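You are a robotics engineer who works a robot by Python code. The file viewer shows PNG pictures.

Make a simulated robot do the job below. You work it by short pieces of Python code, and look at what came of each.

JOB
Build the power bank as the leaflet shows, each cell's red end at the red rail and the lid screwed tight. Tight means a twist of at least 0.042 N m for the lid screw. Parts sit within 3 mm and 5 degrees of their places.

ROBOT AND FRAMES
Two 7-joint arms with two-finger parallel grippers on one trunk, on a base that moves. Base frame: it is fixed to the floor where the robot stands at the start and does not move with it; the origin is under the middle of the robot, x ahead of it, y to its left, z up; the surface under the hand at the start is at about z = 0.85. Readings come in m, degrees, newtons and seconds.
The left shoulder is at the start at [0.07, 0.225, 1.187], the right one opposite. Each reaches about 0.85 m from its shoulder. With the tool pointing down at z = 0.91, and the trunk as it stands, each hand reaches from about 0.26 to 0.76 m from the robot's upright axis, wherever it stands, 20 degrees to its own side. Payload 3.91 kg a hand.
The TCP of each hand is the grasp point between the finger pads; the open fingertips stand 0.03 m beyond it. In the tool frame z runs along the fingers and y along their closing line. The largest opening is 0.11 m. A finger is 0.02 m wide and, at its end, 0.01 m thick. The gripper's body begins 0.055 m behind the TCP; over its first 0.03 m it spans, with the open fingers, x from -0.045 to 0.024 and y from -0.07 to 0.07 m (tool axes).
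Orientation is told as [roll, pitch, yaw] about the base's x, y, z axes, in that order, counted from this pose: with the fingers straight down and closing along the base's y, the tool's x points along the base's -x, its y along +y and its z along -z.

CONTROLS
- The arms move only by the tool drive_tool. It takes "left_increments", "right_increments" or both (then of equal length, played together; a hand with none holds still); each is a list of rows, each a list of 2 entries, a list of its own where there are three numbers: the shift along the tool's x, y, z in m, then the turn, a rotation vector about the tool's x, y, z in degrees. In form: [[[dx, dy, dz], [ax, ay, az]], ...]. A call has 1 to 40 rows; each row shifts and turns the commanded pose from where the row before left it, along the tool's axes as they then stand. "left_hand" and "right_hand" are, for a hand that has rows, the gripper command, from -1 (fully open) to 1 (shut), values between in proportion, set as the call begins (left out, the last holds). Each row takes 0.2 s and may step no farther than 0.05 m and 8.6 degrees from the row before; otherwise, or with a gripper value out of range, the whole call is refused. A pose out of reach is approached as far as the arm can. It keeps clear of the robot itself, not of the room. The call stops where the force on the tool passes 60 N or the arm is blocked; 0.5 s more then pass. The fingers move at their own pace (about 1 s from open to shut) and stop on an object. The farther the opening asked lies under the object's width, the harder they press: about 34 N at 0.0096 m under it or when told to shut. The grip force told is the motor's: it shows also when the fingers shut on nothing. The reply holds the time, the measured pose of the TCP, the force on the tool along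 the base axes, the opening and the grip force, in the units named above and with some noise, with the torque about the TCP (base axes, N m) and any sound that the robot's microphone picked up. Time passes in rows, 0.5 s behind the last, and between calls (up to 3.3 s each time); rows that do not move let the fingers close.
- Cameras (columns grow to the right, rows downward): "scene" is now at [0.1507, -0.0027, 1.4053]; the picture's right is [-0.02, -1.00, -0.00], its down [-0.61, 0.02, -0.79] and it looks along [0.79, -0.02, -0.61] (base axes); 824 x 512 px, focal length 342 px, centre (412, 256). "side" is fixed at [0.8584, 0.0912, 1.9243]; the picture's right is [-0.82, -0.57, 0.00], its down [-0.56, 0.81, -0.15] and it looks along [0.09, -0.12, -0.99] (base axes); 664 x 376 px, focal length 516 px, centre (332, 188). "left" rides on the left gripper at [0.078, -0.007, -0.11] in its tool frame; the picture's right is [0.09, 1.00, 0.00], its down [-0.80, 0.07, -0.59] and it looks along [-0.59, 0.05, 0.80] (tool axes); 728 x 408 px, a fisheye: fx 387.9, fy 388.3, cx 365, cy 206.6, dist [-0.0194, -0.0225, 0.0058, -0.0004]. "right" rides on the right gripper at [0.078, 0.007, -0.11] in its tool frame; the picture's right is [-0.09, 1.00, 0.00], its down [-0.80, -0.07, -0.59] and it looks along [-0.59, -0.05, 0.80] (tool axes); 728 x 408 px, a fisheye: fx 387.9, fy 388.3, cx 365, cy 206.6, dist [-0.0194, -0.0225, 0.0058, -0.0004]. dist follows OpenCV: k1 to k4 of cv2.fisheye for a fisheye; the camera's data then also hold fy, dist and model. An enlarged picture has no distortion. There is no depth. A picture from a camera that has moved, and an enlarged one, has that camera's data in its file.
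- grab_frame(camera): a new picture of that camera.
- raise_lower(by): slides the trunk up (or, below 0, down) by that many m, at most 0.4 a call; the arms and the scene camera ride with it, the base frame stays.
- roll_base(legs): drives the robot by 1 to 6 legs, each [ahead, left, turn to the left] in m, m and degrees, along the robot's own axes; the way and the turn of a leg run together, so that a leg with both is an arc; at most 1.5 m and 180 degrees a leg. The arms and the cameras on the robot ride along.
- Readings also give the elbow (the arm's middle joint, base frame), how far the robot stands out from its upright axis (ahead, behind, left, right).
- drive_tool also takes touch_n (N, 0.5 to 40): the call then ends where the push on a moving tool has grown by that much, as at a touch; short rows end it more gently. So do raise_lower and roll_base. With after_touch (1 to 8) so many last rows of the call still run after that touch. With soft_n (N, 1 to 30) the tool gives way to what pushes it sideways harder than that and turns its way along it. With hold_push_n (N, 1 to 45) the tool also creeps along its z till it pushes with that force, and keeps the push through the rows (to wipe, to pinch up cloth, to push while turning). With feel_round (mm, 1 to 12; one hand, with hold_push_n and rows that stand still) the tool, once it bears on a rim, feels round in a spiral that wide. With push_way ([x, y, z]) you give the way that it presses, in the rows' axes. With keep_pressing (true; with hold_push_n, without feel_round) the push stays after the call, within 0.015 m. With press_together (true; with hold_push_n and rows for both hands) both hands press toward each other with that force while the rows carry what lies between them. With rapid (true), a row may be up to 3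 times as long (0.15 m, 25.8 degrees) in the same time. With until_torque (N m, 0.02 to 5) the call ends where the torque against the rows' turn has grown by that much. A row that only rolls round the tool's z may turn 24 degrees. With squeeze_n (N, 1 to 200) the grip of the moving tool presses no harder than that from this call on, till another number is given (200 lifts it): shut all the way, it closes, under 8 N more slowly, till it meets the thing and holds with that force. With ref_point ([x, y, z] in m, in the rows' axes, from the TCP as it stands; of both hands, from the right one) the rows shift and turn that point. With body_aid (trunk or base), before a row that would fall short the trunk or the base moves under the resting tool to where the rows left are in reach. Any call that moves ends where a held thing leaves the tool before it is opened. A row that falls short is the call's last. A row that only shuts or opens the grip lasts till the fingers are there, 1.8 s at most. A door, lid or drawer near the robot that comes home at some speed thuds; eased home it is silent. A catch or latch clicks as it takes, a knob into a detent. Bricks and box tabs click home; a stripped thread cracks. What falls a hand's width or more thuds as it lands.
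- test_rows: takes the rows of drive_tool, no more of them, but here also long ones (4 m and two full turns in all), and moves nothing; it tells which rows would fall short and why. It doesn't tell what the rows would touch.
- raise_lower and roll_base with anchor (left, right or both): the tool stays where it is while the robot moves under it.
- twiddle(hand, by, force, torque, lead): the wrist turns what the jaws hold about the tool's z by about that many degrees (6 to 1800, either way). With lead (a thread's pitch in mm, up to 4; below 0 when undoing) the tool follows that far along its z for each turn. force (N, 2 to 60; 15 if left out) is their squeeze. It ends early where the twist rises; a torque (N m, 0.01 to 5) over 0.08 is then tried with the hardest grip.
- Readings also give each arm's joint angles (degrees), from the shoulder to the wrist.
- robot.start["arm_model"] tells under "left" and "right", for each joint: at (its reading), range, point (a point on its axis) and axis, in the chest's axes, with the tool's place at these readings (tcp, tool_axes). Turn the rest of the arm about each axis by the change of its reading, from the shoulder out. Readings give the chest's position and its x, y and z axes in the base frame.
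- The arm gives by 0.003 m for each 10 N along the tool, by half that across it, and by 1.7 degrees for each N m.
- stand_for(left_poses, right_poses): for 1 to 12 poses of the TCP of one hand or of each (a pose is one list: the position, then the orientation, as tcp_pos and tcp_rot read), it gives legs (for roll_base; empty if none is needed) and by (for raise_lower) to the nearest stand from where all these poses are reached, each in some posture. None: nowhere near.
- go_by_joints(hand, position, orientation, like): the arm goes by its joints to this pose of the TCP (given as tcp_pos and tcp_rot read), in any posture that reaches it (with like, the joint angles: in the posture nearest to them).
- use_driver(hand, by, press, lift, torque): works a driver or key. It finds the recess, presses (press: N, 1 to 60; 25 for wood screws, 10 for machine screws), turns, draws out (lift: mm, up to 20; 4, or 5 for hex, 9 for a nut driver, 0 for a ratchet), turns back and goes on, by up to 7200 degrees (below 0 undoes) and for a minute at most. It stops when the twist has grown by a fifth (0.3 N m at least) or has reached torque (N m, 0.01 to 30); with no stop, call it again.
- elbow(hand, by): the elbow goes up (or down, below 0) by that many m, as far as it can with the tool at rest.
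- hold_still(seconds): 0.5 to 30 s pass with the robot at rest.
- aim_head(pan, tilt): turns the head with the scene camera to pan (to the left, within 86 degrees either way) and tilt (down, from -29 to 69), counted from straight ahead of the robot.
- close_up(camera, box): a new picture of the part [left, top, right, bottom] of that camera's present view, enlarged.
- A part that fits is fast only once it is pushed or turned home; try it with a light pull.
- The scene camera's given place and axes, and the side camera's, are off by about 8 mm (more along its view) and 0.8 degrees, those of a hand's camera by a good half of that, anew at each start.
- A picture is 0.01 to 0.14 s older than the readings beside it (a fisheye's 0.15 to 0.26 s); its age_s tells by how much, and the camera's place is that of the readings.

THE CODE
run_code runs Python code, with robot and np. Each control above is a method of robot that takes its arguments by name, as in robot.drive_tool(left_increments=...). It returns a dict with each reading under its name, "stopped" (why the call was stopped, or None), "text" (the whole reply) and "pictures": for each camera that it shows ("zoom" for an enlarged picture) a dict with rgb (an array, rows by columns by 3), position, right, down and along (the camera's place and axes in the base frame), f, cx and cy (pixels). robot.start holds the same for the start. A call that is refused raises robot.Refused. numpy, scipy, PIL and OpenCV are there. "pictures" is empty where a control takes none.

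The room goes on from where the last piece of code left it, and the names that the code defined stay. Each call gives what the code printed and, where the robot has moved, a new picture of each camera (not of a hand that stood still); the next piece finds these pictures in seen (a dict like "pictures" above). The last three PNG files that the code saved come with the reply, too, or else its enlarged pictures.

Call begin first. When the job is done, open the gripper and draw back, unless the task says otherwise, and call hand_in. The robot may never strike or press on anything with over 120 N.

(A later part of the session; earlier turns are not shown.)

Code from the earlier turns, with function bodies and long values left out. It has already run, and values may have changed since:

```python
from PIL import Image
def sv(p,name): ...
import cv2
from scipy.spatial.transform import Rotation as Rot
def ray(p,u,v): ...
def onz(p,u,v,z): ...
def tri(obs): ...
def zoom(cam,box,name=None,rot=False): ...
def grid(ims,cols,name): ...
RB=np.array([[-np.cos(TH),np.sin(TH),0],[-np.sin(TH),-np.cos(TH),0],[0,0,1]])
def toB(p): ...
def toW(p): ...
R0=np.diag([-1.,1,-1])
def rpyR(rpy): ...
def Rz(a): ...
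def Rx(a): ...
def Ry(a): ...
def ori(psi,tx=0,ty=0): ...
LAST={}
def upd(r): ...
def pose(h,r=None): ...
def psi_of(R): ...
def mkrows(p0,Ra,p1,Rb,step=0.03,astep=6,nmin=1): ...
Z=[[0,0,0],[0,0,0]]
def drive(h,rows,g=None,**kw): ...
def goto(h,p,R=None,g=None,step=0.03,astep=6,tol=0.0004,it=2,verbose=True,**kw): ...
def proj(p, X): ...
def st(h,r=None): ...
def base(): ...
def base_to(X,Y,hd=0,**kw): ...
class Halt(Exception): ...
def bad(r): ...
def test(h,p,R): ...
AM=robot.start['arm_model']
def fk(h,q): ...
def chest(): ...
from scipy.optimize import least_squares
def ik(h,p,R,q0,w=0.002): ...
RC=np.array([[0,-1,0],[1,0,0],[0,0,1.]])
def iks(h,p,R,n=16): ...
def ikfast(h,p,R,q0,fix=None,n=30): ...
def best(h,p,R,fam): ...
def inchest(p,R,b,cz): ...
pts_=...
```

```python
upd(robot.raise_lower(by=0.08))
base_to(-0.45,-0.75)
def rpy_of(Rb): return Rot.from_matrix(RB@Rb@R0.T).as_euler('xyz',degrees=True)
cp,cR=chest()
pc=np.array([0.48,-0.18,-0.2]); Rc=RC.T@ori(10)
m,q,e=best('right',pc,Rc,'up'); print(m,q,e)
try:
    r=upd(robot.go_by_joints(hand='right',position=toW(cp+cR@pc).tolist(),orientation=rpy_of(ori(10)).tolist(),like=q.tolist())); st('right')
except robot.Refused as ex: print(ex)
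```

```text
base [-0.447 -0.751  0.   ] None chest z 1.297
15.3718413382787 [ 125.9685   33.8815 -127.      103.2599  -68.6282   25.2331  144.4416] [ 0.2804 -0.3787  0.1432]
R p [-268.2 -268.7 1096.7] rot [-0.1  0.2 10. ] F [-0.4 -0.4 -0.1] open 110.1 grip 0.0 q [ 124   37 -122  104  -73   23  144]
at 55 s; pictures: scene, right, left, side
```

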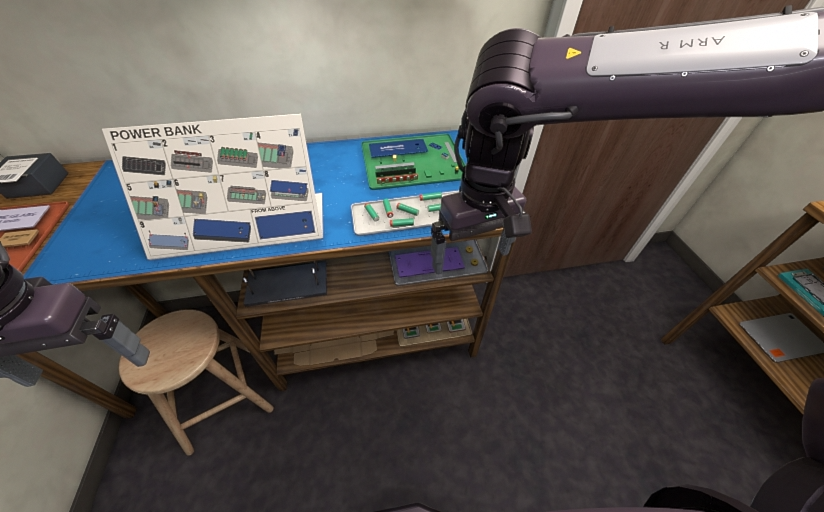

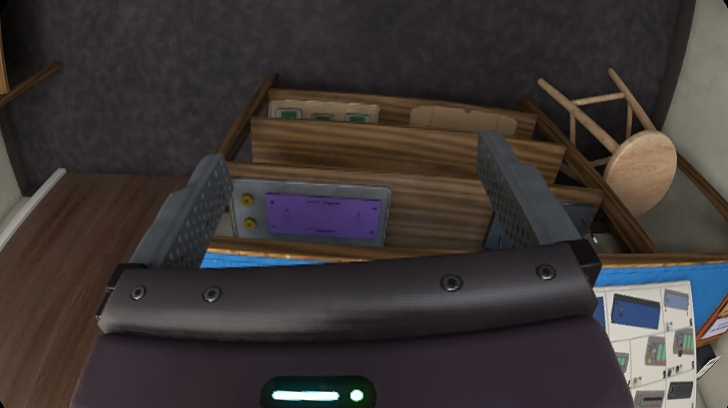

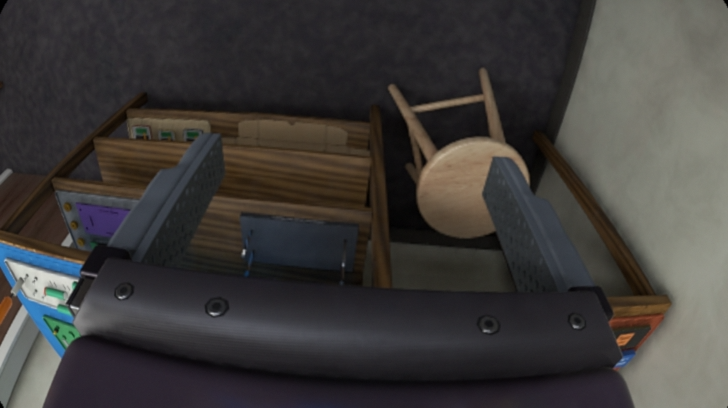

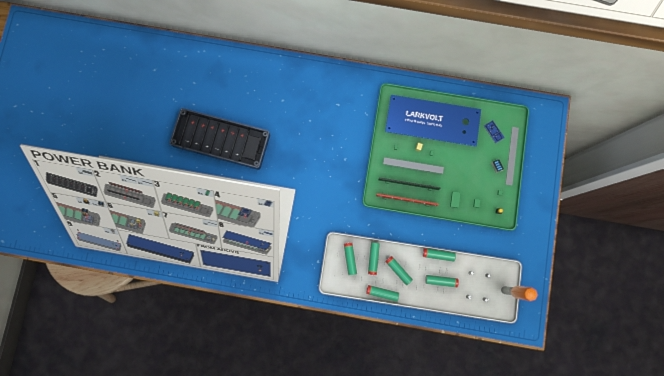

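```python
def goto(h,p,R=None,g=None,step=0.03,astep=6,verbose=True,nz=1,nmin=1,halt=True,**kw):
    p=np.array(p,float); p0,Ra=pose(h)
    if R is None: R=Ra
    rows=mkrows(p0,Ra,p,R,step,astep,nmin)
    while rows:
        r=drive(h,rows[:36]+([Z]*nz if len(rows)<=36 else []),g,**kw); rows=rows[36:]
        if bad(r): break
    if verbose or bad(r): st(h)
    if bad(r) and halt: raise Halt(r['stopped'])
    return r
base_to(-0.47,-0.75,35); st('right'); st('left')
goto('right',[-0.28,-0.25,1.12],ori(20))
base_to(-0.47,-0.34,35); st('right'); st('left'); print(LAST['stands out'])
upd(robot.aim_head(pan=-42,tilt=45))
```

```text
base [-0.472 -0.757 34.9  ] None chest z 1.2959
R p [-596.1 -255.9 1096. ] rot [-0.1  0.2 44.6] F [0.3 0.5 0.2] open 110.1 grip 0.0 q [ 124   37 -122  104  -73   23  144]
L p [-964.5 -638.5 1113.6] rot [-0.3  0.  36.4] F [ 1.1  0.5 -0.4] open 109.9 grip 0.0 q [ 154   69 -147  123  -84   19  136]
R p [-406.9 -255.1 1109.5] rot [-0.1  0.1 30.2] F [ 0.3 -0.1  0.3] open 110.1 grip 0.1 q [ 154   70 -147  124  -84   18  140]
    ['right hand out of reach, approached as far as the arm can: row 7 (row 7: joint 3, 5 at its end (1 is at the shoulder); short by 0.013 m and 1.0 degrees)']
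Traceback (most recent call last):
  File "code16", line 12, in <module>
    goto('right',[-0.28,-0.25,1.12],ori(20))
    ~~~~^^^^^^^^^^^^^^^^^^^^^^^^^^^^^^^^^^^^
  File "code16", line 9, in goto
    if bad(r) and halt: raise Halt(r['stopped'])
                        ^^^^^^^^^^^^^^^^^^^^^^^^
Halt: None
at 60 s; pictures: scene, right, left, side
```

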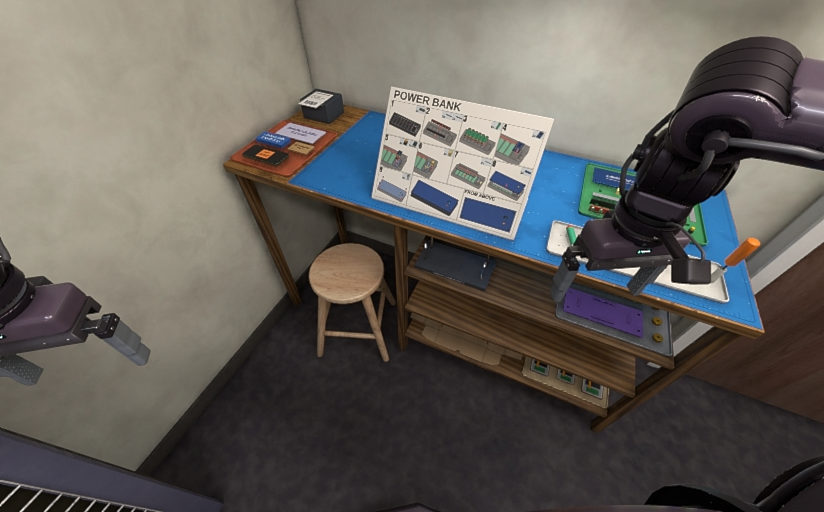

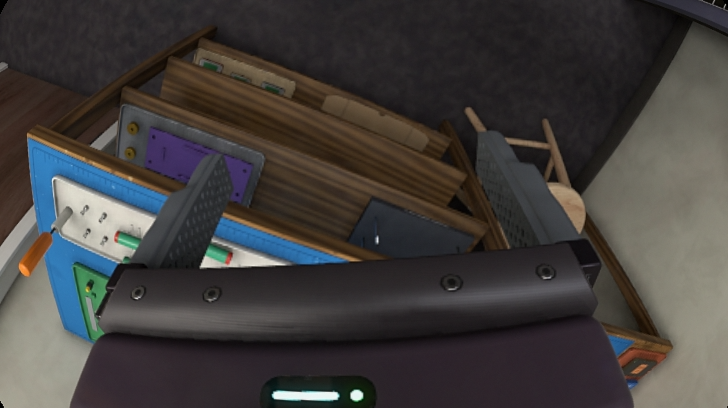

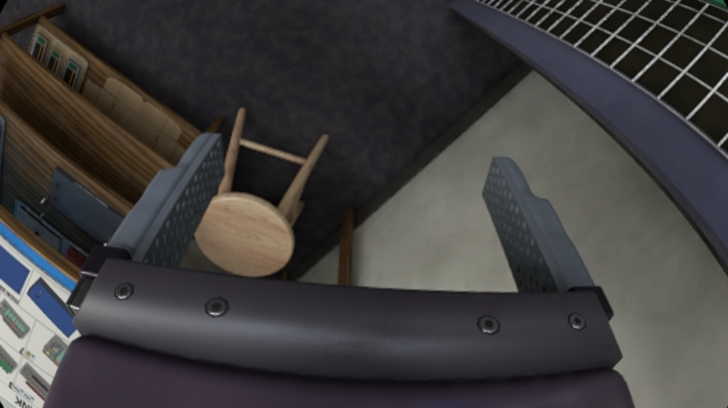

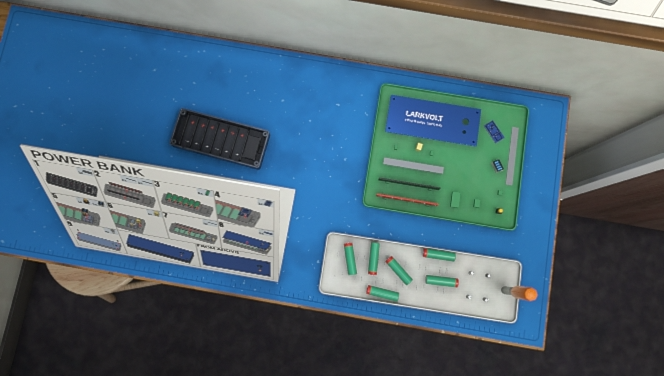

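```python
for b,cz in [((-0.47,-0.34,35),1.3),((-0.47,-0.34,35),1.34),((-0.47,-0.34,45),1.34),((-0.40,-0.34,35),1.34),((-0.40,-0.34,45),1.34)]:
    print(b,cz)
    for z in(0.89,1.04):
        s=''
        for k,v in pts_.items():
            p,R=inchest(v+[z],ori(45),b,cz); m,q,e=best('right',p,R,'up'); s+=f"{k}:{int(m)}"+(f"({int(q[3])}) " if q is not None else ' ')
        print('  ',z,s)
```

```text
(-0.47, -0.34, 35) 1.3
   0.89 case:24(69) case0:5(22) lid:10(20) board:5(15) rail:23(92) btn:25(76) cellL:22(118) cellF:11(132) drv:30(107) 
   1.04 case:14(81) case0:11(38) lid:8(33) board:0(24) rail:1(101) btn:-9(80) cellL:5(131) cellF:-8(148) drv:-32(108) 
(-0.47, -0.34, 35) 1.34
   0.89 case:25(63) case0:-99 lid:0(19) board:0(8) rail:28(87) btn:33(72) cellL:27(112) cellF:17(126) drv:37(103) 
   1.04 case:15(79) case0:15(37) lid:11(31) board:5(23) rail:7(100) btn:0(81) cellL:10(129) cellF:-1(145) drv:0(112) 
(-0.47, -0.34, 45) 1.34
   0.89 case:27(74) case0:25(36) lid:22(24) board:15(19) rail:30(93) btn:46(76) cellL:25(118) cellF:14(129) drv:35(102) 
   1.04 case:13(88) case0:15(58) lid:10(45) board:9(30) rail:0(104) btn:0(82) cellL:0(134) cellF:-5(149) drv:0(110) 
(-0.4, -0.34, 35) 1.34
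   0.89 case:25(52) case0:-99 lid:0(17) board:7(9) rail:27(85) btn:30(79) cellL:25(106) cellF:20(123) drv:34(109) 
   1.04 case:17(69) case0:-99 lid:12(33) board:11(34) rail:11(99) btn:0(89) cellL:15(123) cellF:1(142) drv:1(122) 
(-0.4, -0.34, 45) 1.34
   0.89 case:26(65) case0:-99 lid:25(28) board:25(28) rail:29(92) btn:41(84) cellL:27(113) cellF:15(128) drv:32(111) 
   1.04 case:15(81) case0:14(33) lid:11(47) board:9(44) rail:1(104) btn:0(92) cellL:9(130) cellF:-4(148) drv:-41(115)
at 60 s; pictures: none, as the robot has not moved
```

```python
upd(robot.raise_lower(by=0.045))
goto('right',[-0.40,-0.22,1.05],ori(30))
goto('right',[-0.34,-0.20,1.04],ori(20))
base_to(-0.44,-0.36,32); st('right'); st('left'); print(LAST['stands out'])
upd(robot.aim_head(pan=-38,tilt=45))
```

```text
R p [-401.3 -218.5 1049.8] rot [ 0.1  0.  29.7] F [-0.1 -0.4  0.3] open 110.1 grip 0.1 q [ 127   73 -138  114  -74    4  133]
R p [-339.1 -199.3 1040.4] rot [ 0.  -0.1 20.1] F [ 0.5 -0.6  0.6] open 110.1 grip 0.0 q [ 124   84 -133  110  -80    0  129]
base [-0.43  -0.361 31.6  ] None chest z 1.3408
R p [-266.3  189.4 1040.9] rot [-0.1 -0.1 17.2] F [0.1 0.9 0.4] open 110.1 grip 0.0 q [ 124   84 -133  110  -80    0  129]
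L p [-914.7 -216.2 1157.7] rot [-0.4  0.1 33.5] F [-0.  -0.3  1. ] open 109.9 grip 0.0 q [ 154   68 -147  123  -84   19  136]
[0.433, 0.265, 0.577, 0.589]
at 69 s; pictures: scene, right, left, side
```

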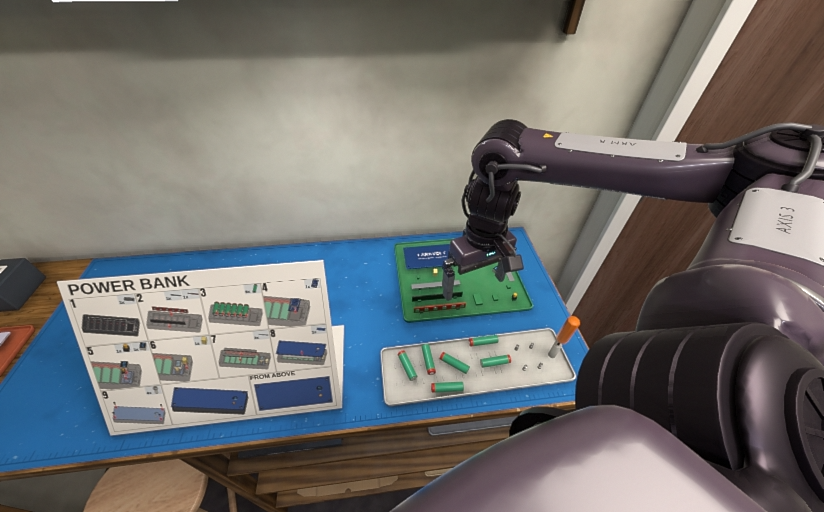

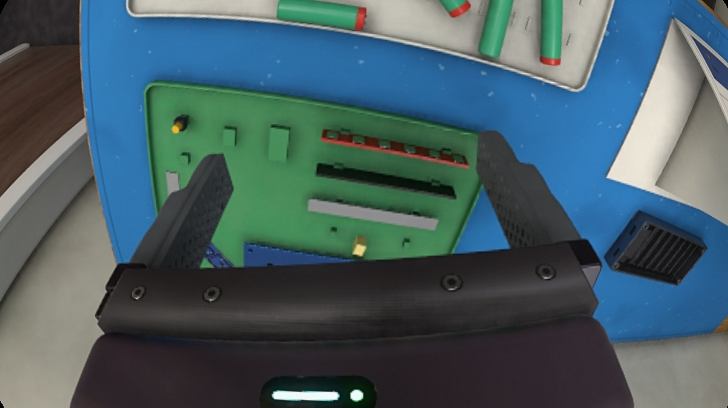

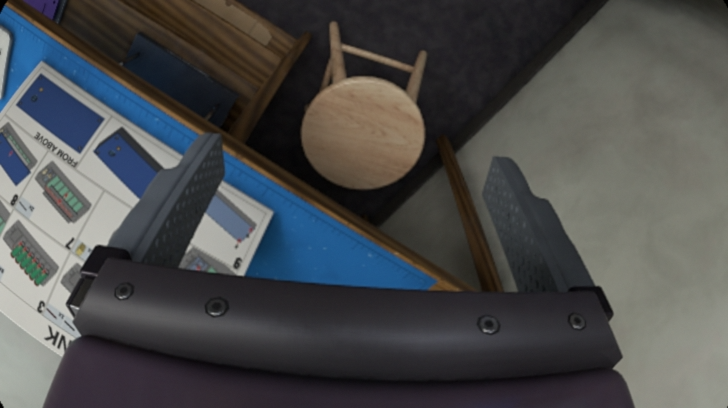

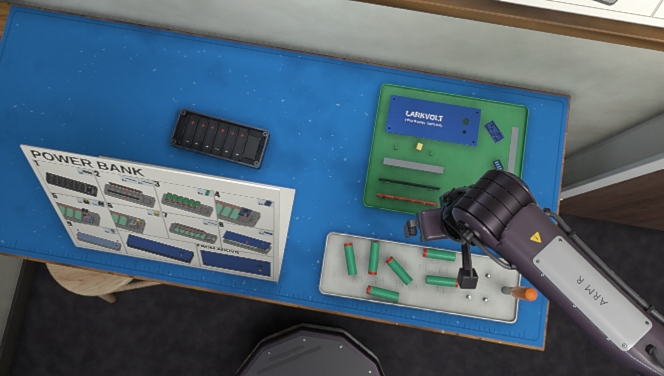

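```python
def snap(box,cam='right',name=None,rot=True,settle=0.0):
    if settle: upd(robot.hold_still(seconds=settle))
    p=zoom(cam,box,name,rot); p=dict(p); p['cam']=cam
    if cam in('right','left'): p['tcp'],p['R']=pose(cam)
    return p
CAL=[]
goto('right',[-0.44,0.30,1.0],ori(20))
for psi,z,tx,ty,dx,dy in [(10,0.97,0,0,0,0.02),(10,0.935,0,0,0,0),(50,0.935,0,0,0,0),(90,0.935,0,0,0,0),(90,0.97,0,0,-0.02,0),(130,0.935,0,0,0,0),(170,0.935,0,0,0,0),(170,0.96,0,-12,0,0),(90,0.95,12,0,0,0),(90,0.95,-12,0,0,0),(50,0.95,0,12,0,0),(20,0.95,0,-12,0,0)]:
    try: goto('right',[-0.45+dx,0.32+dy,z],ori(psi,tx,ty),astep=8)
    except Halt: continue
    CAL.append(snap([238,10,476,248],settle=1.0))
grid([cv2.resize(c['rgb'],(364,364)) for c in CAL],4,'a0.png')
```

```text
R p [-439.7  301.2 1000.5] rot [ 0.1 -0.1 20. ] F [-0.1  0.6  0.2] open 110.1 grip 0.0 q [ 100   42 -124   71  -66   16  133]
R p [-449.8  339.3  970.6] rot [-0.2  0.1 10.1] F [-1.1 -0.6  0.4] open 110.1 grip 0.1 q [  93   33 -124   53  -64   21  136]
R p [-450.3  318.4  933.3] rot [ 0.4  0.2 10.1] F [ 0.2 -0.4  0. ] open 110.1 grip 0.1 q [  89   35 -122   58  -61   15  139]
R p [-450.2  320.8  935.4] rot [-0.1  0.  49.9] F [ 0.8 -0.  -0.2] open 110.1 grip 0.1 q [  90   34 -125   57  -59   18  100]
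R p [-449.9  321.   934.9] rot [-0.   0.3 90.2] F [ 0.   0.  -1.3] open 110.1 grip 0.0 q [  91   34 -126   58  -58   19   61]
R p [-469.4  319.7  968.8] rot [ 0.   0.1 89.9] F [ 0.2 -1.  -0.5] open 110.1 grip 0.0 q [  94   33 -125   59  -63   20   62]
R p [-451.8  318.6  934.1] rot [  0.    0.  130.2] F [-0.2  0.5  0.8] open 110.1 grip 0.0 q [  89   34 -124   57  -59   17   20]
R p [-448.9  321.2  937.2] rot [ -0.1   0.  170. ] F [ 0.  -0.1 -0.3] open 110.1 grip 0.1 q [  90   34 -125   57  -59   18  -20]
R p [-451.5  322.   958.4] rot [ 11.9  -0.2 170. ] F [ 0.4 -1.   0.1] open 110.1 grip 0.0 q [  89   26 -130   39  -67   40  -30]
R p [-450.1  318.1  952.1] rot [ -0.1 -11.7  90.1] F [0.4 0.1 0.4] open 110.1 grip 0.1 q [  82   45 -102   71  -65  -10   58]
R p [-448.6  321.8  947.8] rot [-0.1 12.  90. ] F [-0.  -0.5 -0.7] open 110.1 grip 0.0 q [  80   17 -122   18  -79   36   35]
R p [-450.3  316.7  950.3] rot [-11.9   0.1  50. ] F [ 0.7  0.  -0.5] open 110.1 grip 0.0 q [  85   19 -125   32  -78   27   86]
R p [-448.7  320.1  948.3] rot [12.   0.3 20.4] F [ 0.4  1.1 -0.3] open 110.1 grip 0.0 q [  83   48 -104   73  -60   -6  127]
at 103 s; pictures: scene, right, side, a0.png
```

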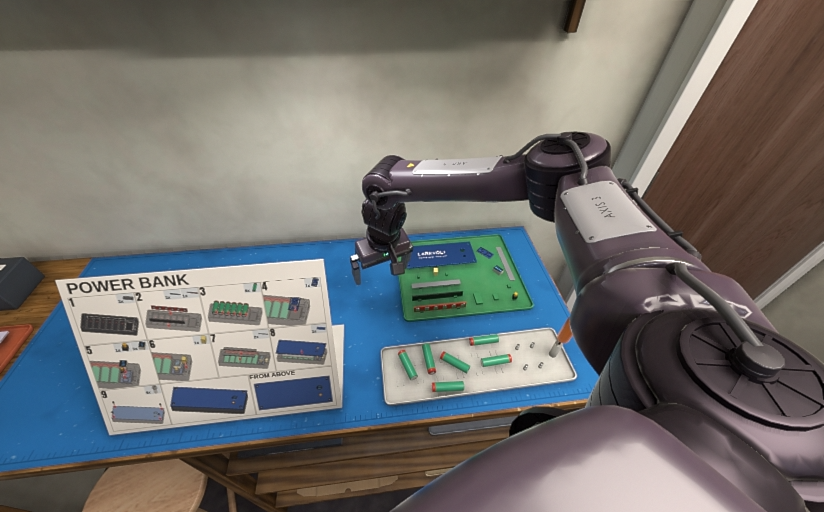

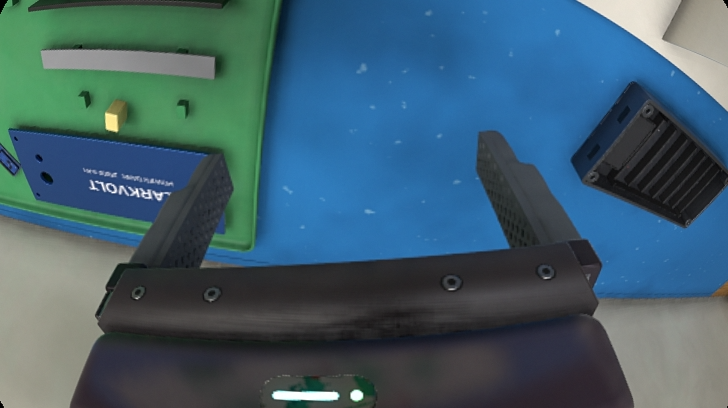

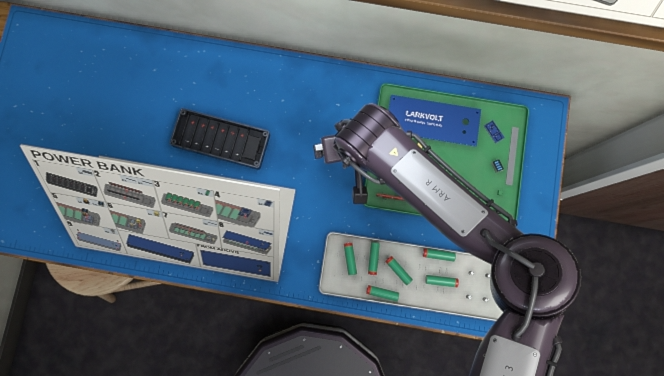

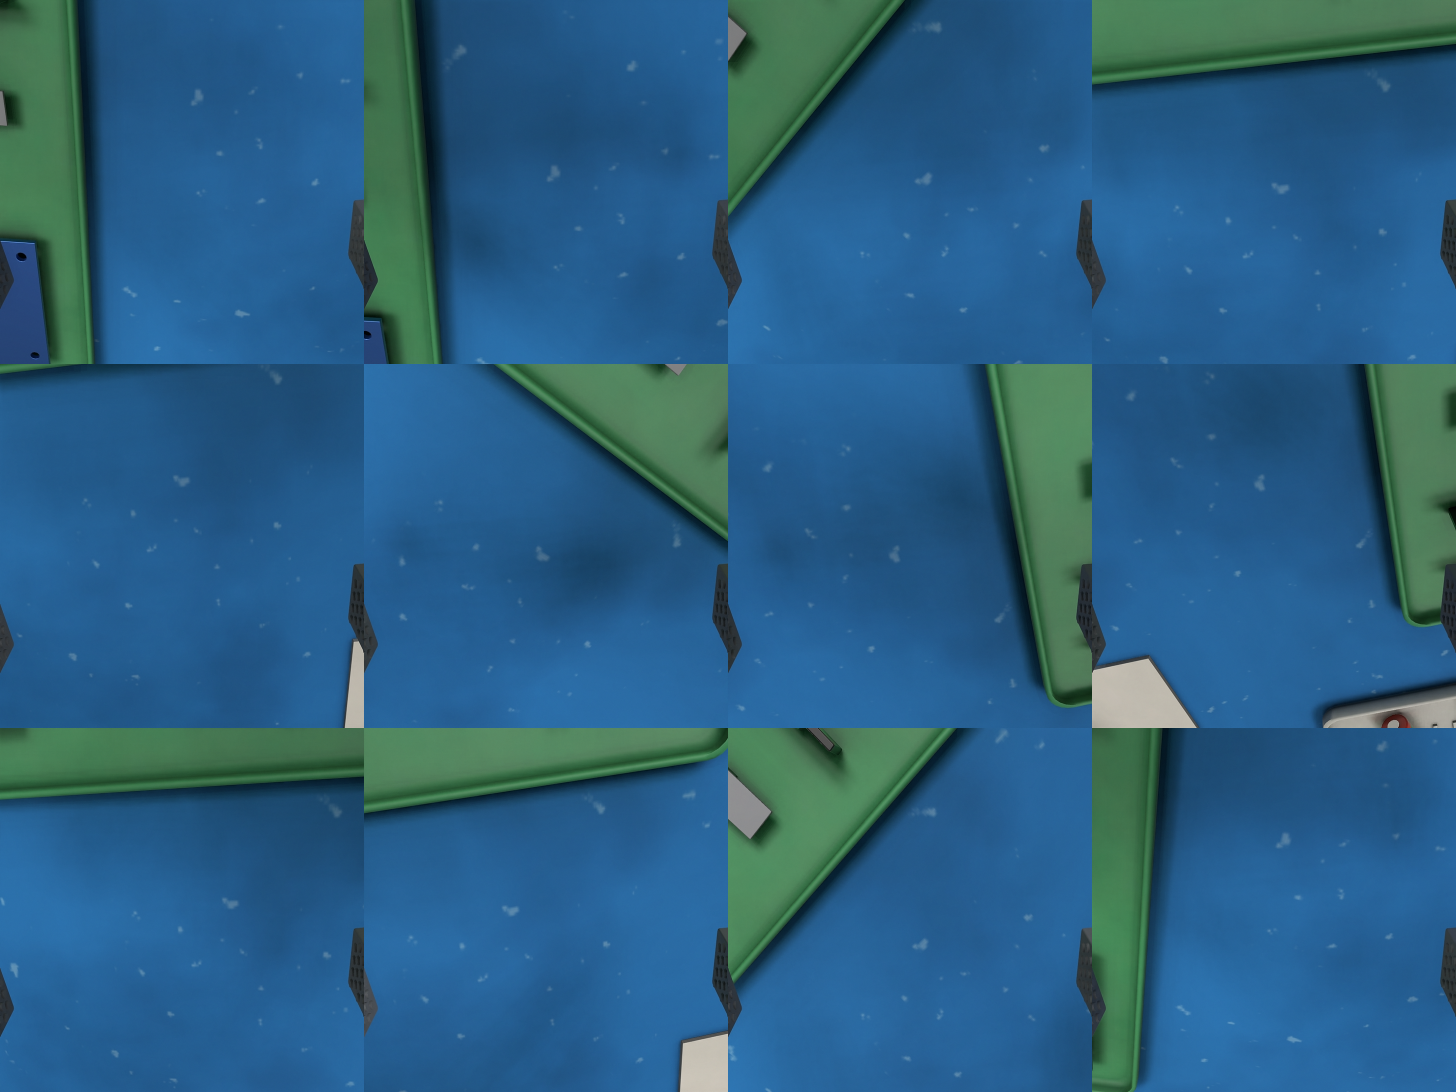

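```python
from scipy import ndimage as ndi
from scipy.spatial import cKDTree
CORR={'right':np.zeros(6),'left':np.zeros(6),'scene':np.zeros(6),'side':np.zeros(6)}
def camB(p,corr=None):
    c=CORR[p.get('cam','right')] if corr is None else corr
    Rc=RB.T@np.array([p['right'],p['down'],p['along']]).T
    u,_,vt=np.linalg.svd(Rc);Rc=u@vt
    return toB(p['position'])+Rc@c[:3],Rc@Rot.from_rotvec(c[3:6]).as_matrix()
def rays(p,uv,corr=None):
    uv=np.atleast_2d(np.array(uv,float)); o,Rc=camB(p,corr)
    if p.get('model')=='fisheye':
        K=np.array([[p['f'],0,p['cx']],[0,p['fy'],p['cy']],[0,0,1]]); xy=cv2.fisheye.undistortPoints(uv[None],K,np.array(p['dist'],float))[0]
    else: xy=(uv-[p['cx'],p['cy']])/p['f']
    d=np.c_[xy,np.ones(len(xy))]@Rc.T
    return o,d/np.linalg.norm(d,axis=1)[:,None]
def bz(p,uv,z,corr=None):
    o,d=rays(p,uv,corr); X=o+d*((z-o[2])/d[:,2])[:,None]
    return X[0] if np.ndim(uv)==1 else X
def pj(p,X,corr=None):
    o,Rc=camB(p,corr); c=(np.atleast_2d(X)-o)@Rc
    if p.get('model')=='fisheye':
        K=np.array([[p['f'],0,p['cx']],[0,p['fy'],p['cy']],[0,0,1]])
        uv=cv2.fisheye.projectPoints(c[None].copy(),np.zeros(3),np.zeros(3),K,np.array(p['dist'],float))[0][0]
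    else: uv=c[:,:2]/c[:,2:]*p['f']+[p['cx'],p['cy']]
    return uv[0] if np.ndim(X)==1 else uv
def tri(*obs):
    A=np.zeros((3,3));b=np.zeros(3);rs=[]
    for p,uv in obs:
        o,d=rays(p,uv);d=d[0];rs.append((o,d));M=np.eye(3)-np.outer(d,d);A+=M;b+=M@o
    X=np.linalg.solve(A,b)
    return X,np.round([np.linalg.norm(np.cross(X-o,d))*1000 for o,d in rs],2)
def blobs(p):
    im=p['rgb'].astype(float); r=im[...,0]
    blue=(im[...,2]>im[...,1]*1.1)&(im[...,2]>im[...,0]*1.3)
    blue=ndi.binary_erosion(ndi.binary_closing(blue,iterations=6),iterations=16)
    bg=cv2.medianBlur(p['rgb'][...,0].astype('uint8'),51).astype(float)
    d=ndi.gaussian_filter(r-bg,1.2)
    lab,n=ndi.label((d>9)&blue); out=[]
    for i in range(1,n+1):
        m=lab==i
        if 14<m.sum()<900 and d[m].max()>20:
            m2=m&(d>0.35*d[m].max()); yy,xx=np.nonzero(m2); w=d[m2]; out.append([(xx*w).sum()/w.sum()+0.5,(yy*w).sum()/w.sum()+0.5])
    return np.array(out)
BL=[blobs(c) for c in CAL]; print([len(b) for b in BL])
G=[bz(c,b,0.85)[:,:2] for c,b in zip(CAL,BL)]
ref=G[4]
tracks={}
for k,g in enumerate(G):
    D=(ref[None]-g[:,None]).reshape(-1,2); D=D[np.linalg.norm(D,axis=1)<0.025]
    T=cKDTree(ref); sc=[(T.query(g+d)[0]<0.0016).sum() for d in D]; d=D[np.argmax(sc)]
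    dd,ii=T.query(g+d); print(k,max(sc),d*1000)
    for j in np.nonzero(dd<0.0016)[0]: tracks.setdefault(ii[j],[]).append((k,BL[k][j]))
tracks={k:v for k,v in tracks.items() if len(v)>=4}; keys=list(tracks)
def res(x):
    o=[]
    for n,k in enumerate(keys):
        X=np.r_[x[7+2*n:9+2*n],x[6]]
        for v,uv in tracks[k]: o.append(pj(CAL[v],X,x[:6])-uv)
    return np.concatenate(o)
s=least_squares(res,np.r_[np.zeros(6),0.85,np.concatenate([ref[k] for k in keys])],loss='soft_l1',x_scale=0.001)
print(s.x[:3]*1000,np.degrees(s.x[3:6]),s.x[6],np.sqrt(np.mean(s.fun**2)),np.median(np.abs(s.fun)))
vs=np.array([v for k in keys for v,_ in tracks[k]]); rr=s.fun.reshape(-1,2)
for v in range(12): print(v,(vs==v).sum(),np.round(rr[vs==v].mean(0),2),np.round(rr[vs==v].std(0),2))
```

```text
[18, 15, 15, 16, 20, 16, 16, 25, 22, 19, 16, 22]
0 12 [-8.5192  2.8839]
1 14 [-9.9417  2.9302]
2 13 [-5.4159  0.8912]
3 16 [-0.7873  0.4811]
4 20 [0. 0.]
5 15 [4.8686 4.3882]
6 14 [3.8864 8.0463]
7 15 [2.7919 9.837 ]
8 19 [ 0.6557 -1.1103]
9 16 [-2.184  -0.1865]
10 13 [-6.6212  0.9421]
11 14 [-8.1757  1.6128]
[ 1.5329  1.7742 -8.8265] [ 0.3549  1.6198 -1.13  ] 0.8519087684594082 2.6888622067562298 1.2841033726670616
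0 12 [-0.51 -0.1 ] [0.43 0.43]
1 14 [ 0.17 -2.45] [1.3  0.53]
2 13 [-2.39  0.95] [0.47 0.76]
3 16 [-2.53 -0.09] [0.45 0.37]
4 17 [ 2.28 -0.01] [0.99 0.46]
5 15 [ 1.59 -8.89] [0.43 0.79]
6 14 [-0.09  0.77] [0.49 0.37]
7 15 [-3.97 -0.17] [0.51 0.5 ]
8 16 [ 0.61 -1.62] [0.55 0.72]
9 16 [2.92 0.92] [1.27 1.19]
10 13 [-1.94  1.94] [0.44 0.66]
11 13 [3.95 0.89] [0.8  0.31]
at 103 s; pictures: none, as the robot has not moved
```

```python
CORR['right']=s.x[:6].copy(); ZT=s.x[6]; MAP=s.x[7:].reshape(-1,2).copy()
def mapres(p):
    b=blobs(p); g=bz(p,b,ZT)[:,:2]; T=cKDTree(MAP)
    D=(MAP[None]-g[:,None]).reshape(-1,2); D=D[np.linalg.norm(D,axis=1)<0.006]
    sc=[(T.query(g+d)[0]<0.0008).sum() for d in D]; d=D[np.argmax(sc)]
    dd,ii=T.query(g+d); ok=dd<0.0008
    return np.median(MAP[ii[ok]]-g[ok],axis=0)*1000,ok.sum()
goto('right',[-0.45,0.32,0.935],ori(90),astep=8)
BX=[238,10,476,248]
for i in range(4):
    p=snap(BX,settle=0.5); print(np.round(p['tcp']*1000,1),np.round(psi_of(p['R']),1),np.round(camB(p)[0]*1000,1),mapres(p)); 
for d in([10,0,0],[-10,0,0],[-10,0,0],[10,0,0],[0,10,0],[0,-10,0],[0,-10,0],[0,10,0],[0,0,10],[0,0,-10]):
    R=pose('right')[1]
    drive('right',[[(R.T@np.array(d)/2000).tolist(),[0,0,0]]]*2+[Z])
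    p=snap(BX,settle=1.0); CAL.append(p); print(d,np.round(p['tcp']*1000,1),np.round(psi_of(p['R']),1),mapres(p),np.round(LAST['right_joint angles'],1))
```

```text
R p [-451.1  321.   935.7] rot [ 0.   0.  90.2] F [-0.   0.1 -0.1] open 110.1 grip 0.1 q [  88   35 -120   56  -62   15   57]
[-451.4  321.1  935.5] [ 0.1 -0.2 90.2] [-370.   311.7 1053.8] (array([0.604, 0.398]), np.int64(16))
[-451.3  321.1  935.5] [ 0.1 -0.2 90.2] [-369.9  311.8 1053.8] (array([0.6769, 0.1129]), np.int64(16))
[-451.3  321.1  935.5] [ 0.1 -0.2 90.2] [-369.9  311.8 1053.8] (array([0.7051, 0.1497]), np.int64(16))
[-451.3  321.1  935.5] [ 0.1 -0.2 90.2] [-369.9  311.8 1053.8] (array([0.7042, 0.1608]), np.int64(16))
[10, 0, 0] [-440.1  321.1  936.6] [ 0.1 -0.2 90.2] (array([-0.9021,  0.3233]), np.int64(16)) [  88.5   36.2 -121.6   57.7  -60.7   15.5   57.7]
[-10, 0, 0] [-450.9  319.8  936.1] [ 0.1 -0.2 90.2] (array([-1.1859, -0.8333]), np.int64(16)) [  88.2   34.7 -121.2   56.7  -61.1   15.6   58.1]
[-10, 0, 0] [-460.1  320.9  935.8] [ 0.1 -0.2 90.2] (array([ 1.2911, -0.9331]), np.int64(17)) [  87.8   32.9 -121.    54.8  -61.4   16.1   58.3]
[10, 0, 0] [-452.1  320.7  936.3] [ 0.1 -0.2 90.2] (array([-0.4875, -0.813 ]), np.int64(16)) [  88.    34.6 -121.    56.2  -61.2   15.6   57.8]
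[0, 10, 0] [-451.2  329.7  937.1] [ 0.1 -0.2 90.2] (array([-0.3616, -0.2273]), np.int64(17)) [  87.5   32.8 -121.5   52.2  -61.3   17.5   56.3]
[0, -10, 0] [-450.8  321.6  936. ] [ 0.1 -0.2 90.2] (array([ 0.2551, -0.0519]), np.int64(16)) [  87.9   34.6 -120.7   56.2  -61.4   15.4   57.7]
[0, -10, 0] [-451.2  311.3  934.7] [ 0.1 -0.2 90.2] (array([ 0.5573, -0.0984]), np.int64(15)) [  88.1   36.2 -120.    59.7  -61.4   13.6   59.1]
[0, 10, 0] [-451.7  319.5  936.4] [ 0.1 -0.2 90.2] (array([1.168 , 0.9463]), np.int64(16)) [  87.7   34.7 -120.4   56.2  -61.5   15.2   57.7]
[0, 0, 10] [-450.6  319.9  945.2] [ 0.1 -0.2 90.2] (array([-0.3375, -0.2041]), np.int64(17)) [  88.9   35.5 -120.1   57.4  -62.6   15.    57.6]
[0, 0, -10] [-451.1  320.7  935.9] [ 0.1 -0.2 90.2] (array([-0.026 , -0.3526]), np.int64(16)) [  87.6   34.7 -120.1   56.   -61.7   15.1   57.4]
at 125 s; pictures: scene, right, side, 160_zoom.png, 163_zoom.png, 166_zoom.png
```

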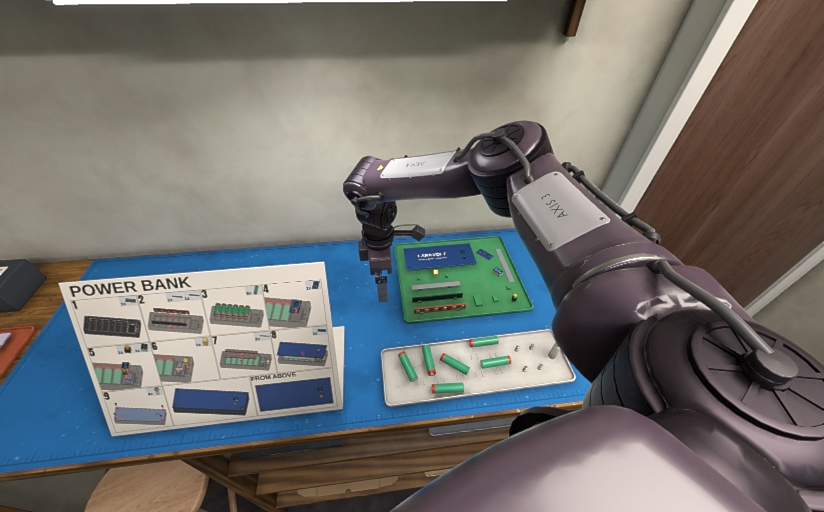

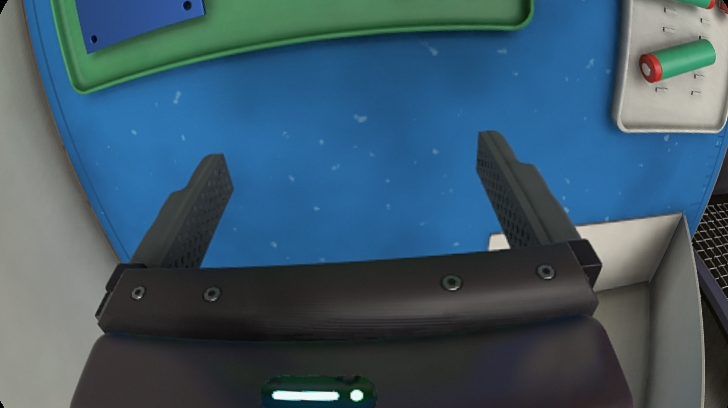

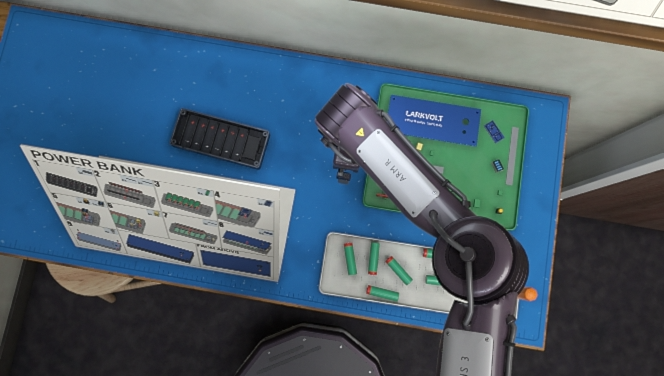

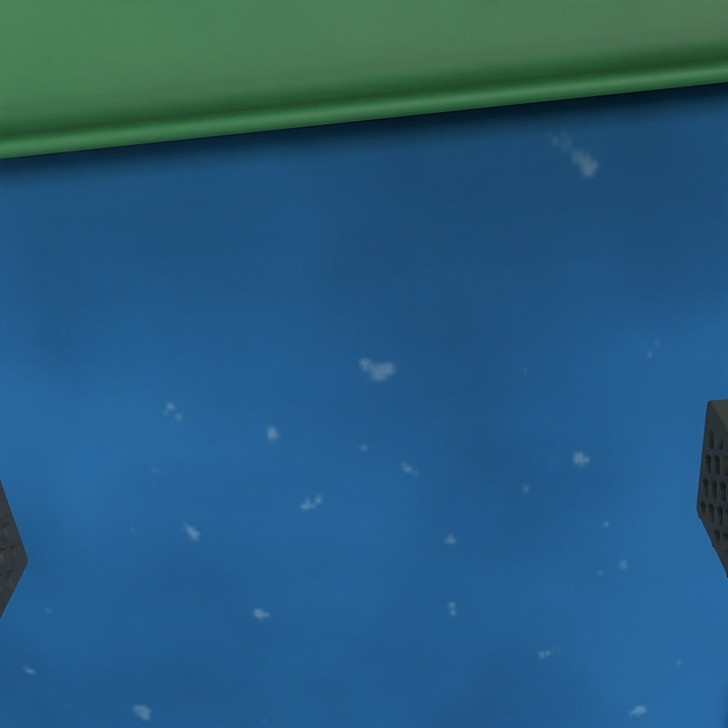

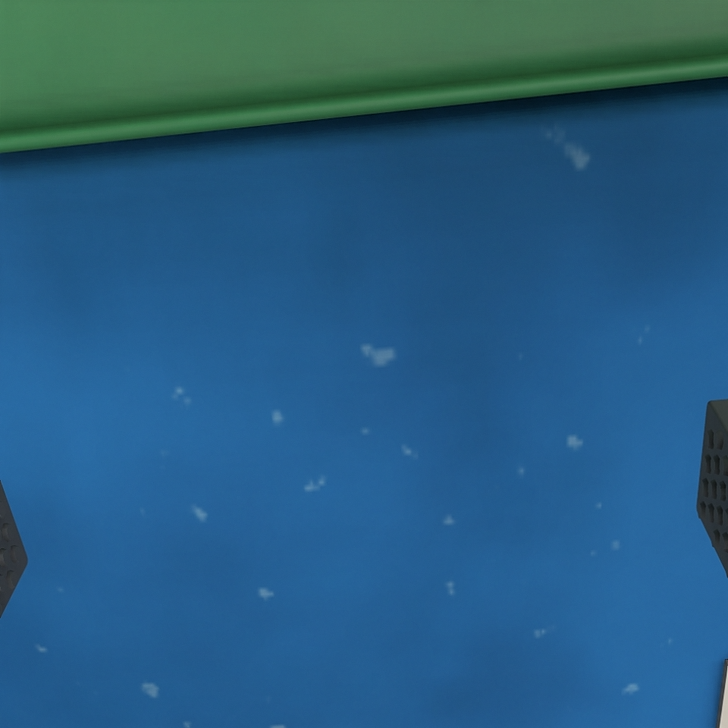

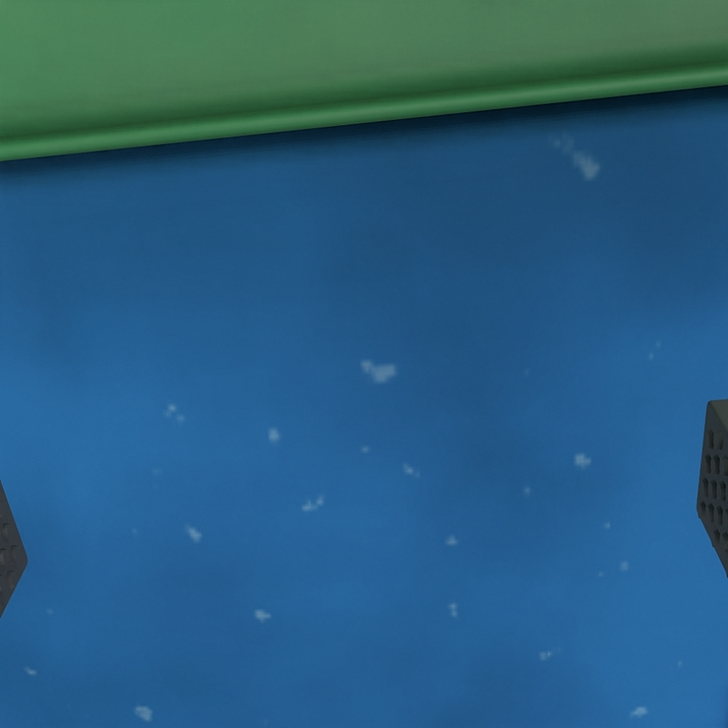

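```python
def pnp_map(p,rot=True):
    b=blobs(p); g=bz(p,b,ZT)[:,:2]; T=cKDTree(MAP)
    d=mapres(p)[0]/1000
    dd,ii=T.query(g+d); ok=dd<0.0008
    X=np.c_[MAP[ii[ok]],np.full(ok.sum(),ZT)]; uv=b[ok]
    c0=CORR['right']
    f=lambda x:(pj(p,X,c0+np.r_[x,np.zeros(6-len(x))])-uv).ravel()
    s=least_squares(f,np.zeros(6 if rot else 3),x_scale=0.001,loss='soft_l1')
    return camB(p,c0+np.r_[s.x,np.zeros(6-len(s.x))]),np.sqrt(np.mean(s.fun**2))
for p in CAL[12:]:
    o,Rc=camB(p,np.zeros(6)); (o2,R2),e=pnp_map(p,False); (o3,R3),e3=pnp_map(p)
    print(np.round(p['R'].T@(o-p['tcp'])*1000,1),np.round(Rot.from_matrix(Rc).as_euler('xyz',degrees=True),2),'rep',np.round(camB(p)[0]*1000,1),'true',np.round(o2*1000,1),round(e,2),np.round(Rot.from_matrix(R3).as_euler('xyz',degrees=True),2),round(e3,2))
```

```text
[  77.5    7.  -109. ] [143.4    0.06 -94.79] rep [-358.8  312.1 1053.5] true [-359.6  312.5 1053.7] 0.49 [143.61  -0.19 -93.08] 0.29
[  78.6    6.1 -110.5] [143.41   0.14 -94.81] rep [-368.3  311.7 1054.5] true [-369.7  310.9 1054.2] 0.46 [143.6   -0.2  -93.08] 0.3
[  75.4    6.6 -110.8] [143.42   0.1  -94.85] rep [-380.7  312.3 1054.5] true [-379.8  311.4 1053.9] 0.8 [143.57  -0.   -93.18] 0.5
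[  79.6    6.4 -110.1] [143.38   0.15 -94.92] rep [-368.6  312.3 1054.3] true [-369.5  311.5 1053.6] 0.43 [143.59  -0.18 -93.09] 0.29
[  77.4    5.5 -108.8] [143.37   0.07 -94.8 ] rep [-369.9  322.2 1053.8] true [-370.2  322.  1053.9] 0.65 [143.46  -0.16 -93.13] 0.39
[  77.2    8.1 -110.1] [143.42   0.16 -94.92] rep [-369.8  311.5 1054. ] true [-369.8  311.5 1053.5] 0.41 [143.61  -0.19 -93.09] 0.28
[  77.3    7.3 -110.8] [143.43   0.14 -94.86] rep [-370.   301.9 1053.4] true [-369.8  301.9 1052.9] 0.39 [143.49  -0.07 -93.12] 0.24
[  77.1    6.9 -110.4] [143.42   0.01 -94.89] rep [-370.6  310.6 1054.7] true [-370.1  311.6 1053.5] 0.38 [143.64  -0.27 -93.07] 0.18
[  78.2    6.3 -110.6] [143.37   0.12 -94.86] rep [-368.5  311.6 1063.7] true [-369.1  311.4 1063.3] 0.41 [143.59  -0.2  -93.08] 0.29
[  77.7    6.9 -109.9] [143.39   0.18 -94.79] rep [-369.5  311.8 1053.7] true [-369.8  311.5 1053.3] 0.45 [143.54  -0.21 -93.08] 0.28
at 125 s; pictures: none, as the robot has not moved
```

```python
def skew(v): return np.array([[0,-v[2],v[1]],[v[2],0,-v[0]],[-v[1],v[0],0]])
SP,SA=0.00065,np.radians(0.12)
EST={}
def reset(h):
    p,R=pose(h); EST[h]=dict(p=p,R=R,P=np.diag([SP**2]*3+[SA**2]*3),lp=p.copy(),lR=R.copy())
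def fuse(h):
    e=EST[h]; p,R=pose(h); F=RB.T@np.array(LAST[h+'_ft_force'])
    y=np.r_[p-e['p'],Rot.from_matrix(R@e['R'].T).as_rotvec()]
    e['y']=y
    if np.linalg.norm(F)>3.5: return
    if np.linalg.norm(y[:3])>0.0035 or np.linalg.norm(y[3:])>np.radians(0.9):
        print('   (estimate reset, off by',np.round(y[:3]*1000,1),np.round(np.degrees(y[3:]),1),')'); reset(h); return
    newp=np.linalg.norm(p-e['lp'])>0.0003; newR=np.linalg.norm(Rot.from_matrix(R@e['lR'].T).as_rotvec())>np.radians(0.13)
    Rm=np.diag([SP**2 if newp else 1]*3+[SA**2 if newR else 1]*3)
    K=e['P']@np.linalg.inv(e['P']+Rm); dx=K@y
    e['p']=e['p']+dx[:3]; e['R']=Rot.from_rotvec(dx[3:]).as_matrix()@e['R']; e['P']=(np.eye(6)-K)@e['P']
    if newp: e['lp']=p.copy()
    if newR: e['lR']=R.copy()
FUSE=True
def drive(h,rows,g=None,**kw):
    a={h+'_increments':rows}
    if g is not None: a[h+'_hand']=float(g)
    r=upd(robot.drive_tool(**a,**kw))
    e=EST[h]
    if bad(r) or 'hold_push_n' in kw or 'soft_n' in kw: reset(h); return r
    p0=e['p'].copy(); L=0;A=0
    for d,a in rows:
        e['p']=e['p']+e['R']@np.array(d); e['R']=e['R']@Rot.from_rotvec(np.radians(a)).as_matrix(); L+=np.linalg.norm(d);A+=np.linalg.norm(a)
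    Fm=np.eye(6);Fm[:3,3:]=-skew(e['p']-p0)
    e['P']=Fm@e['P']@Fm.T+np.diag([0.00003**2+(0.0012*L)**2+(0.000002*A)**2]*3+[np.radians(0.002+0.1*L+0.0004*A)**2]*3)
    if FUSE: fuse(h)
    return r
def est(h='right'): return EST[h]['p'].copy(),EST[h]['R'].copy()
def st(h='right'):
    r=LAST; p,R=est(h); pm,Rm=pose(h)
    print(h[0].upper(),'p',np.round(p*1000,1),'rd',np.round((pm-p)*1000,1),'rot',np.round(psi_of(R),2),'F',np.round(RB.T@np.array(r[h+'_ft_force']),1),'open',round(r[h+'_opening']*1000,1),'grip',r[h+'_grip_force'],'q',np.round(r[h+'_joint angles']).astype(int),*(['STOP:',r.get('stopped')] if r.get('stopped') else []))
    ex=[l for l in r['text'].split('\n') if not any(l.startswith(k) for k in('clock','left_','right_','trunk travel','robot x','stands out','chest','head pan','left joints allow','right joints allow'))]
    if ex: print('   ',ex)
def go(p,R=None,g=None,step=0.03,astep=7,verbose=False,nz=1,nmin=1,halt=True,h='right',**kw):
    p=np.array(p,float); p0,Ra=est(h)
    if R is None: R=Ra
    rows=mkrows(p0,Ra,p,R,step,astep,nmin)
    while rows:
        r=drive(h,rows[:36]+([Z]*nz if len(rows)<=36 else []),g,**kw); rows=rows[36:]
        if bad(r): break
    if verbose or bad(r): st(h)
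    if bad(r) and halt: raise Halt(r['stopped'])
    return r
def mv(d,h='right',**kw): return go(est(h)[0]+np.array(d)/1000,h=h,**kw)
def gcmd(w): return 1-2*w/0.11
def grip(w,h='right',**kw):
    r=drive(h,[Z]*3,g=1.0 if w<=0 else gcmd(w),**kw); return r
# nominal mount
Ts=[];Rs=[]
for p in CAL:
    o,Rc=camB(p,np.zeros(6)); Ts.append(p['R'].T@(o-p['tcp'])); Rs.append(p['R'].T@Rc)
TN=np.mean(Ts,0); RN=Rot.from_matrix(Rs).mean().as_matrix(); print(TN,RN.T)
MOUNT={'right':(TN+RN@CORR['right'][:3],RN@Rot.from_rotvec(CORR['right'][3:]).as_matrix())}
def snap(box=None,cam='right',name=None,settle=0.0):
    if settle: upd(robot.hold_still(seconds=settle))
    p=dict(robot.grab_frame(camera=cam)['pictures'][cam] if box is None else zoom(cam,box)); p['cam']=cam
    if cam in MOUNT: p['tcp'],p['R']=est(cam)
    if name: show(p,name)
    return p
def show(p,name): Image.fromarray(np.asarray(p['rgb']).astype('uint8')).save(name)
def camB(p,mount=None):
    if p['cam'] in MOUNT:
        t,R=MOUNT[p['cam']] if mount is None else mount
        return p['tcp']+p['R']@t,p['R']@R
    c=CORR[p['cam']]; Rc=RB.T@np.array([p['right'],p['down'],p['along']]).T
    u,_,vt=np.linalg.svd(Rc);Rc=u@vt
    return toB(p['position'])+Rc@c[:3],Rc@Rot.from_rotvec(c[3:6]).as_matrix()
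reset('right');reset('left')
CAL2=[]
for psi,z,tx,ty,dx,dy in [(90,0.91,0,0,0,0),(90,1.02,0,0,0,0),(90,0.96,0,0,-0.04,0.03),(90,0.96,0,0,0.03,-0.03),(135,0.92,0,0,0,0),(180,0.92,0,0,0,0),(225,0.92,0,0,0,0),(180,0.93,0,15,0,0),(135,0.93,0,-20,0,0),(90,0.93,22,0,0,0),(90,0.93,0,20,0,-0.0),(90,0.93,0,-22,0,0),(45,0.92,0,0,0,0),(0,0.92,0,0,0,0),(0,0.93,-20,0,0,0),(0,0.93,0,-22,0,0),(0,1.0,0,0,0,0.02)]:
    try: go([-0.455+dx,0.32+dy,z],ori(psi,tx,ty),verbose=True,nz=2)
    except Halt: continue
    CAL2.append(snap(BX,settle=0.5))
show(CAL2[0],'a0.png')
```

```text
[ 0.0776  0.007  -0.1098] [[-0.0879  0.9961 -0.0009]
 [-0.801  -0.0712 -0.5945]
 [-0.5922 -0.0515  0.8041]]
R p [-454.6  319.9  909. ] rd [ 0.4 -0.  -0.9] rot [-0.05  0.1  90.05] F [ 0.4 -1.4  0.4] open 110.1 grip 0.1 q [  84   32 -120   51  -60   16   57]
R p [-455.6  320.7 1020.7] rd [-1.   1.1  1.2] rot [-0.03  0.03 90.  ] F [-0.6 -0.5  0.7] open 110.1 grip 0.0 q [  99   38 -120   63  -71   17   58]
R p [-494.8  349.9  959.8] rd [ 0.5  0.  -0.4] rot [-0.04  0.04 90.1 ] F [-0.5  0.  -0.3] open 110.1 grip 0.1 q [  87   21 -124   36  -66   26   53]
R p [-425.   290.3  960. ] rd [-0.1  0.9 -0.2] rot [ 0.   -0.   90.01] F [-1.1 -0.2 -0.4] open 110.1 grip 0.0 q [  93   45 -120   72  -64   10   61]
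R p [-455.   319.9  920. ] rd [-0.3 -0.6  0.1] rot [ -0.11  -0.03 134.97] F [0.1 0.6 0.2] open 110.1 grip 0.0 q [  87   33 -123   54  -59   16   14]
R p [-455.2  320.1  919.8] rd [-0.7  0.3 -0.9] rot [   0.05    0.02 -180.  ] F [ 0.   0.5 -0.1] open 110.1 grip 0.0 q [  86   32 -123   53  -59   17  -31]
R p [-455.   319.8  920. ] rd [ 0.1 -1.   0. ] rot [   0.     -0.   -134.98] F [ 0.7 -0.6  0.2] open 110.1 grip 0.0 q [  88   32 -126   55  -57   19  -74]
R p [-455.1  320.   930.2] rd [-0.4 -0.2  1. ] rot [-14.98  -0.04 179.97] F [-0.2  0.6 -0.7] open 110.1 grip 0.1 q [  85   43 -113   72  -56   -9  -27]
R p [-455.   320.3  929.8] rd [-0.2  1.7 -0.8] rot [ 19.98  -0.02 134.99] F [ 0.4  0.6 -0.2] open 110.1 grip 0.1 q [  77   25 -112   22  -71   39  -11]
R p [-455.3  319.9  930. ] rd [-1.7 -0.4 -0.2] rot [ -0.02 -22.    89.99] F [-0.3 -0.1  0.1] open 110.1 grip 0.0 q [ 68  47 -88  76 -59 -29  54]
R p [-455.   319.9  930.1] rd [-0.1 -0.6  0.4] rot [-20.   0.  90.] F [-0.4  0.4  0. ] open 110.1 grip 0.1 q [ 51  14  -6  32 -70 -95   4]
R p [-455.  320.  930.] rd [ 0.1 -0.3 -0. ] rot [22.   -0.03 90.04] F [0.2 0.7 0.4] open 110.1 grip 0.0 q [ 37   8  39  53 -76 -85 -19]
R p [-454.8  319.7  920.1] rd [ 1.1 -1.6  0.6] rot [-0.02 -0.03 45.02] F [-0.3 -0.3 -0.6] open 110.1 grip 0.0 q [ 33   8  17  60 -42 -95   9]
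R p [-455.1  319.9  919.9] rd [-0.6 -0.8 -0.3] rot [-0.  0.  0.] F [-1.   0.   0.2] open 110.1 grip 0.0 q [ 30   6  14  64 -19 -95  35]
R p [-455.   319.8  930.1] rd [-0.  -1.5  0.4] rot [-0.01 19.99  0.04] F [-0.4 -0.3 -0.6] open 110.1 grip 0.0 q [ 32  -3  39  69 -25 -94  23]
R p [-454.9  319.9  930.1] rd [ 0.7 -1.   0.5] rot [21.99  0.01 -0.02] F [ 0.6 -0.4 -0.3] open 110.1 grip 0.0 q [ 16  13   1  84 -11 -80  41]
R p [-454.8  339.8 1000. ] rd [ 1.3 -1.4 -0.2] rot [ 0.01 -0.01 -0.03] F [-0.9  0.1  0.3] open 110.1 grip 0.1 q [  36    6   15   68  -16 -105   31]
at 168 s; pictures: scene, right, side, a0.png
```

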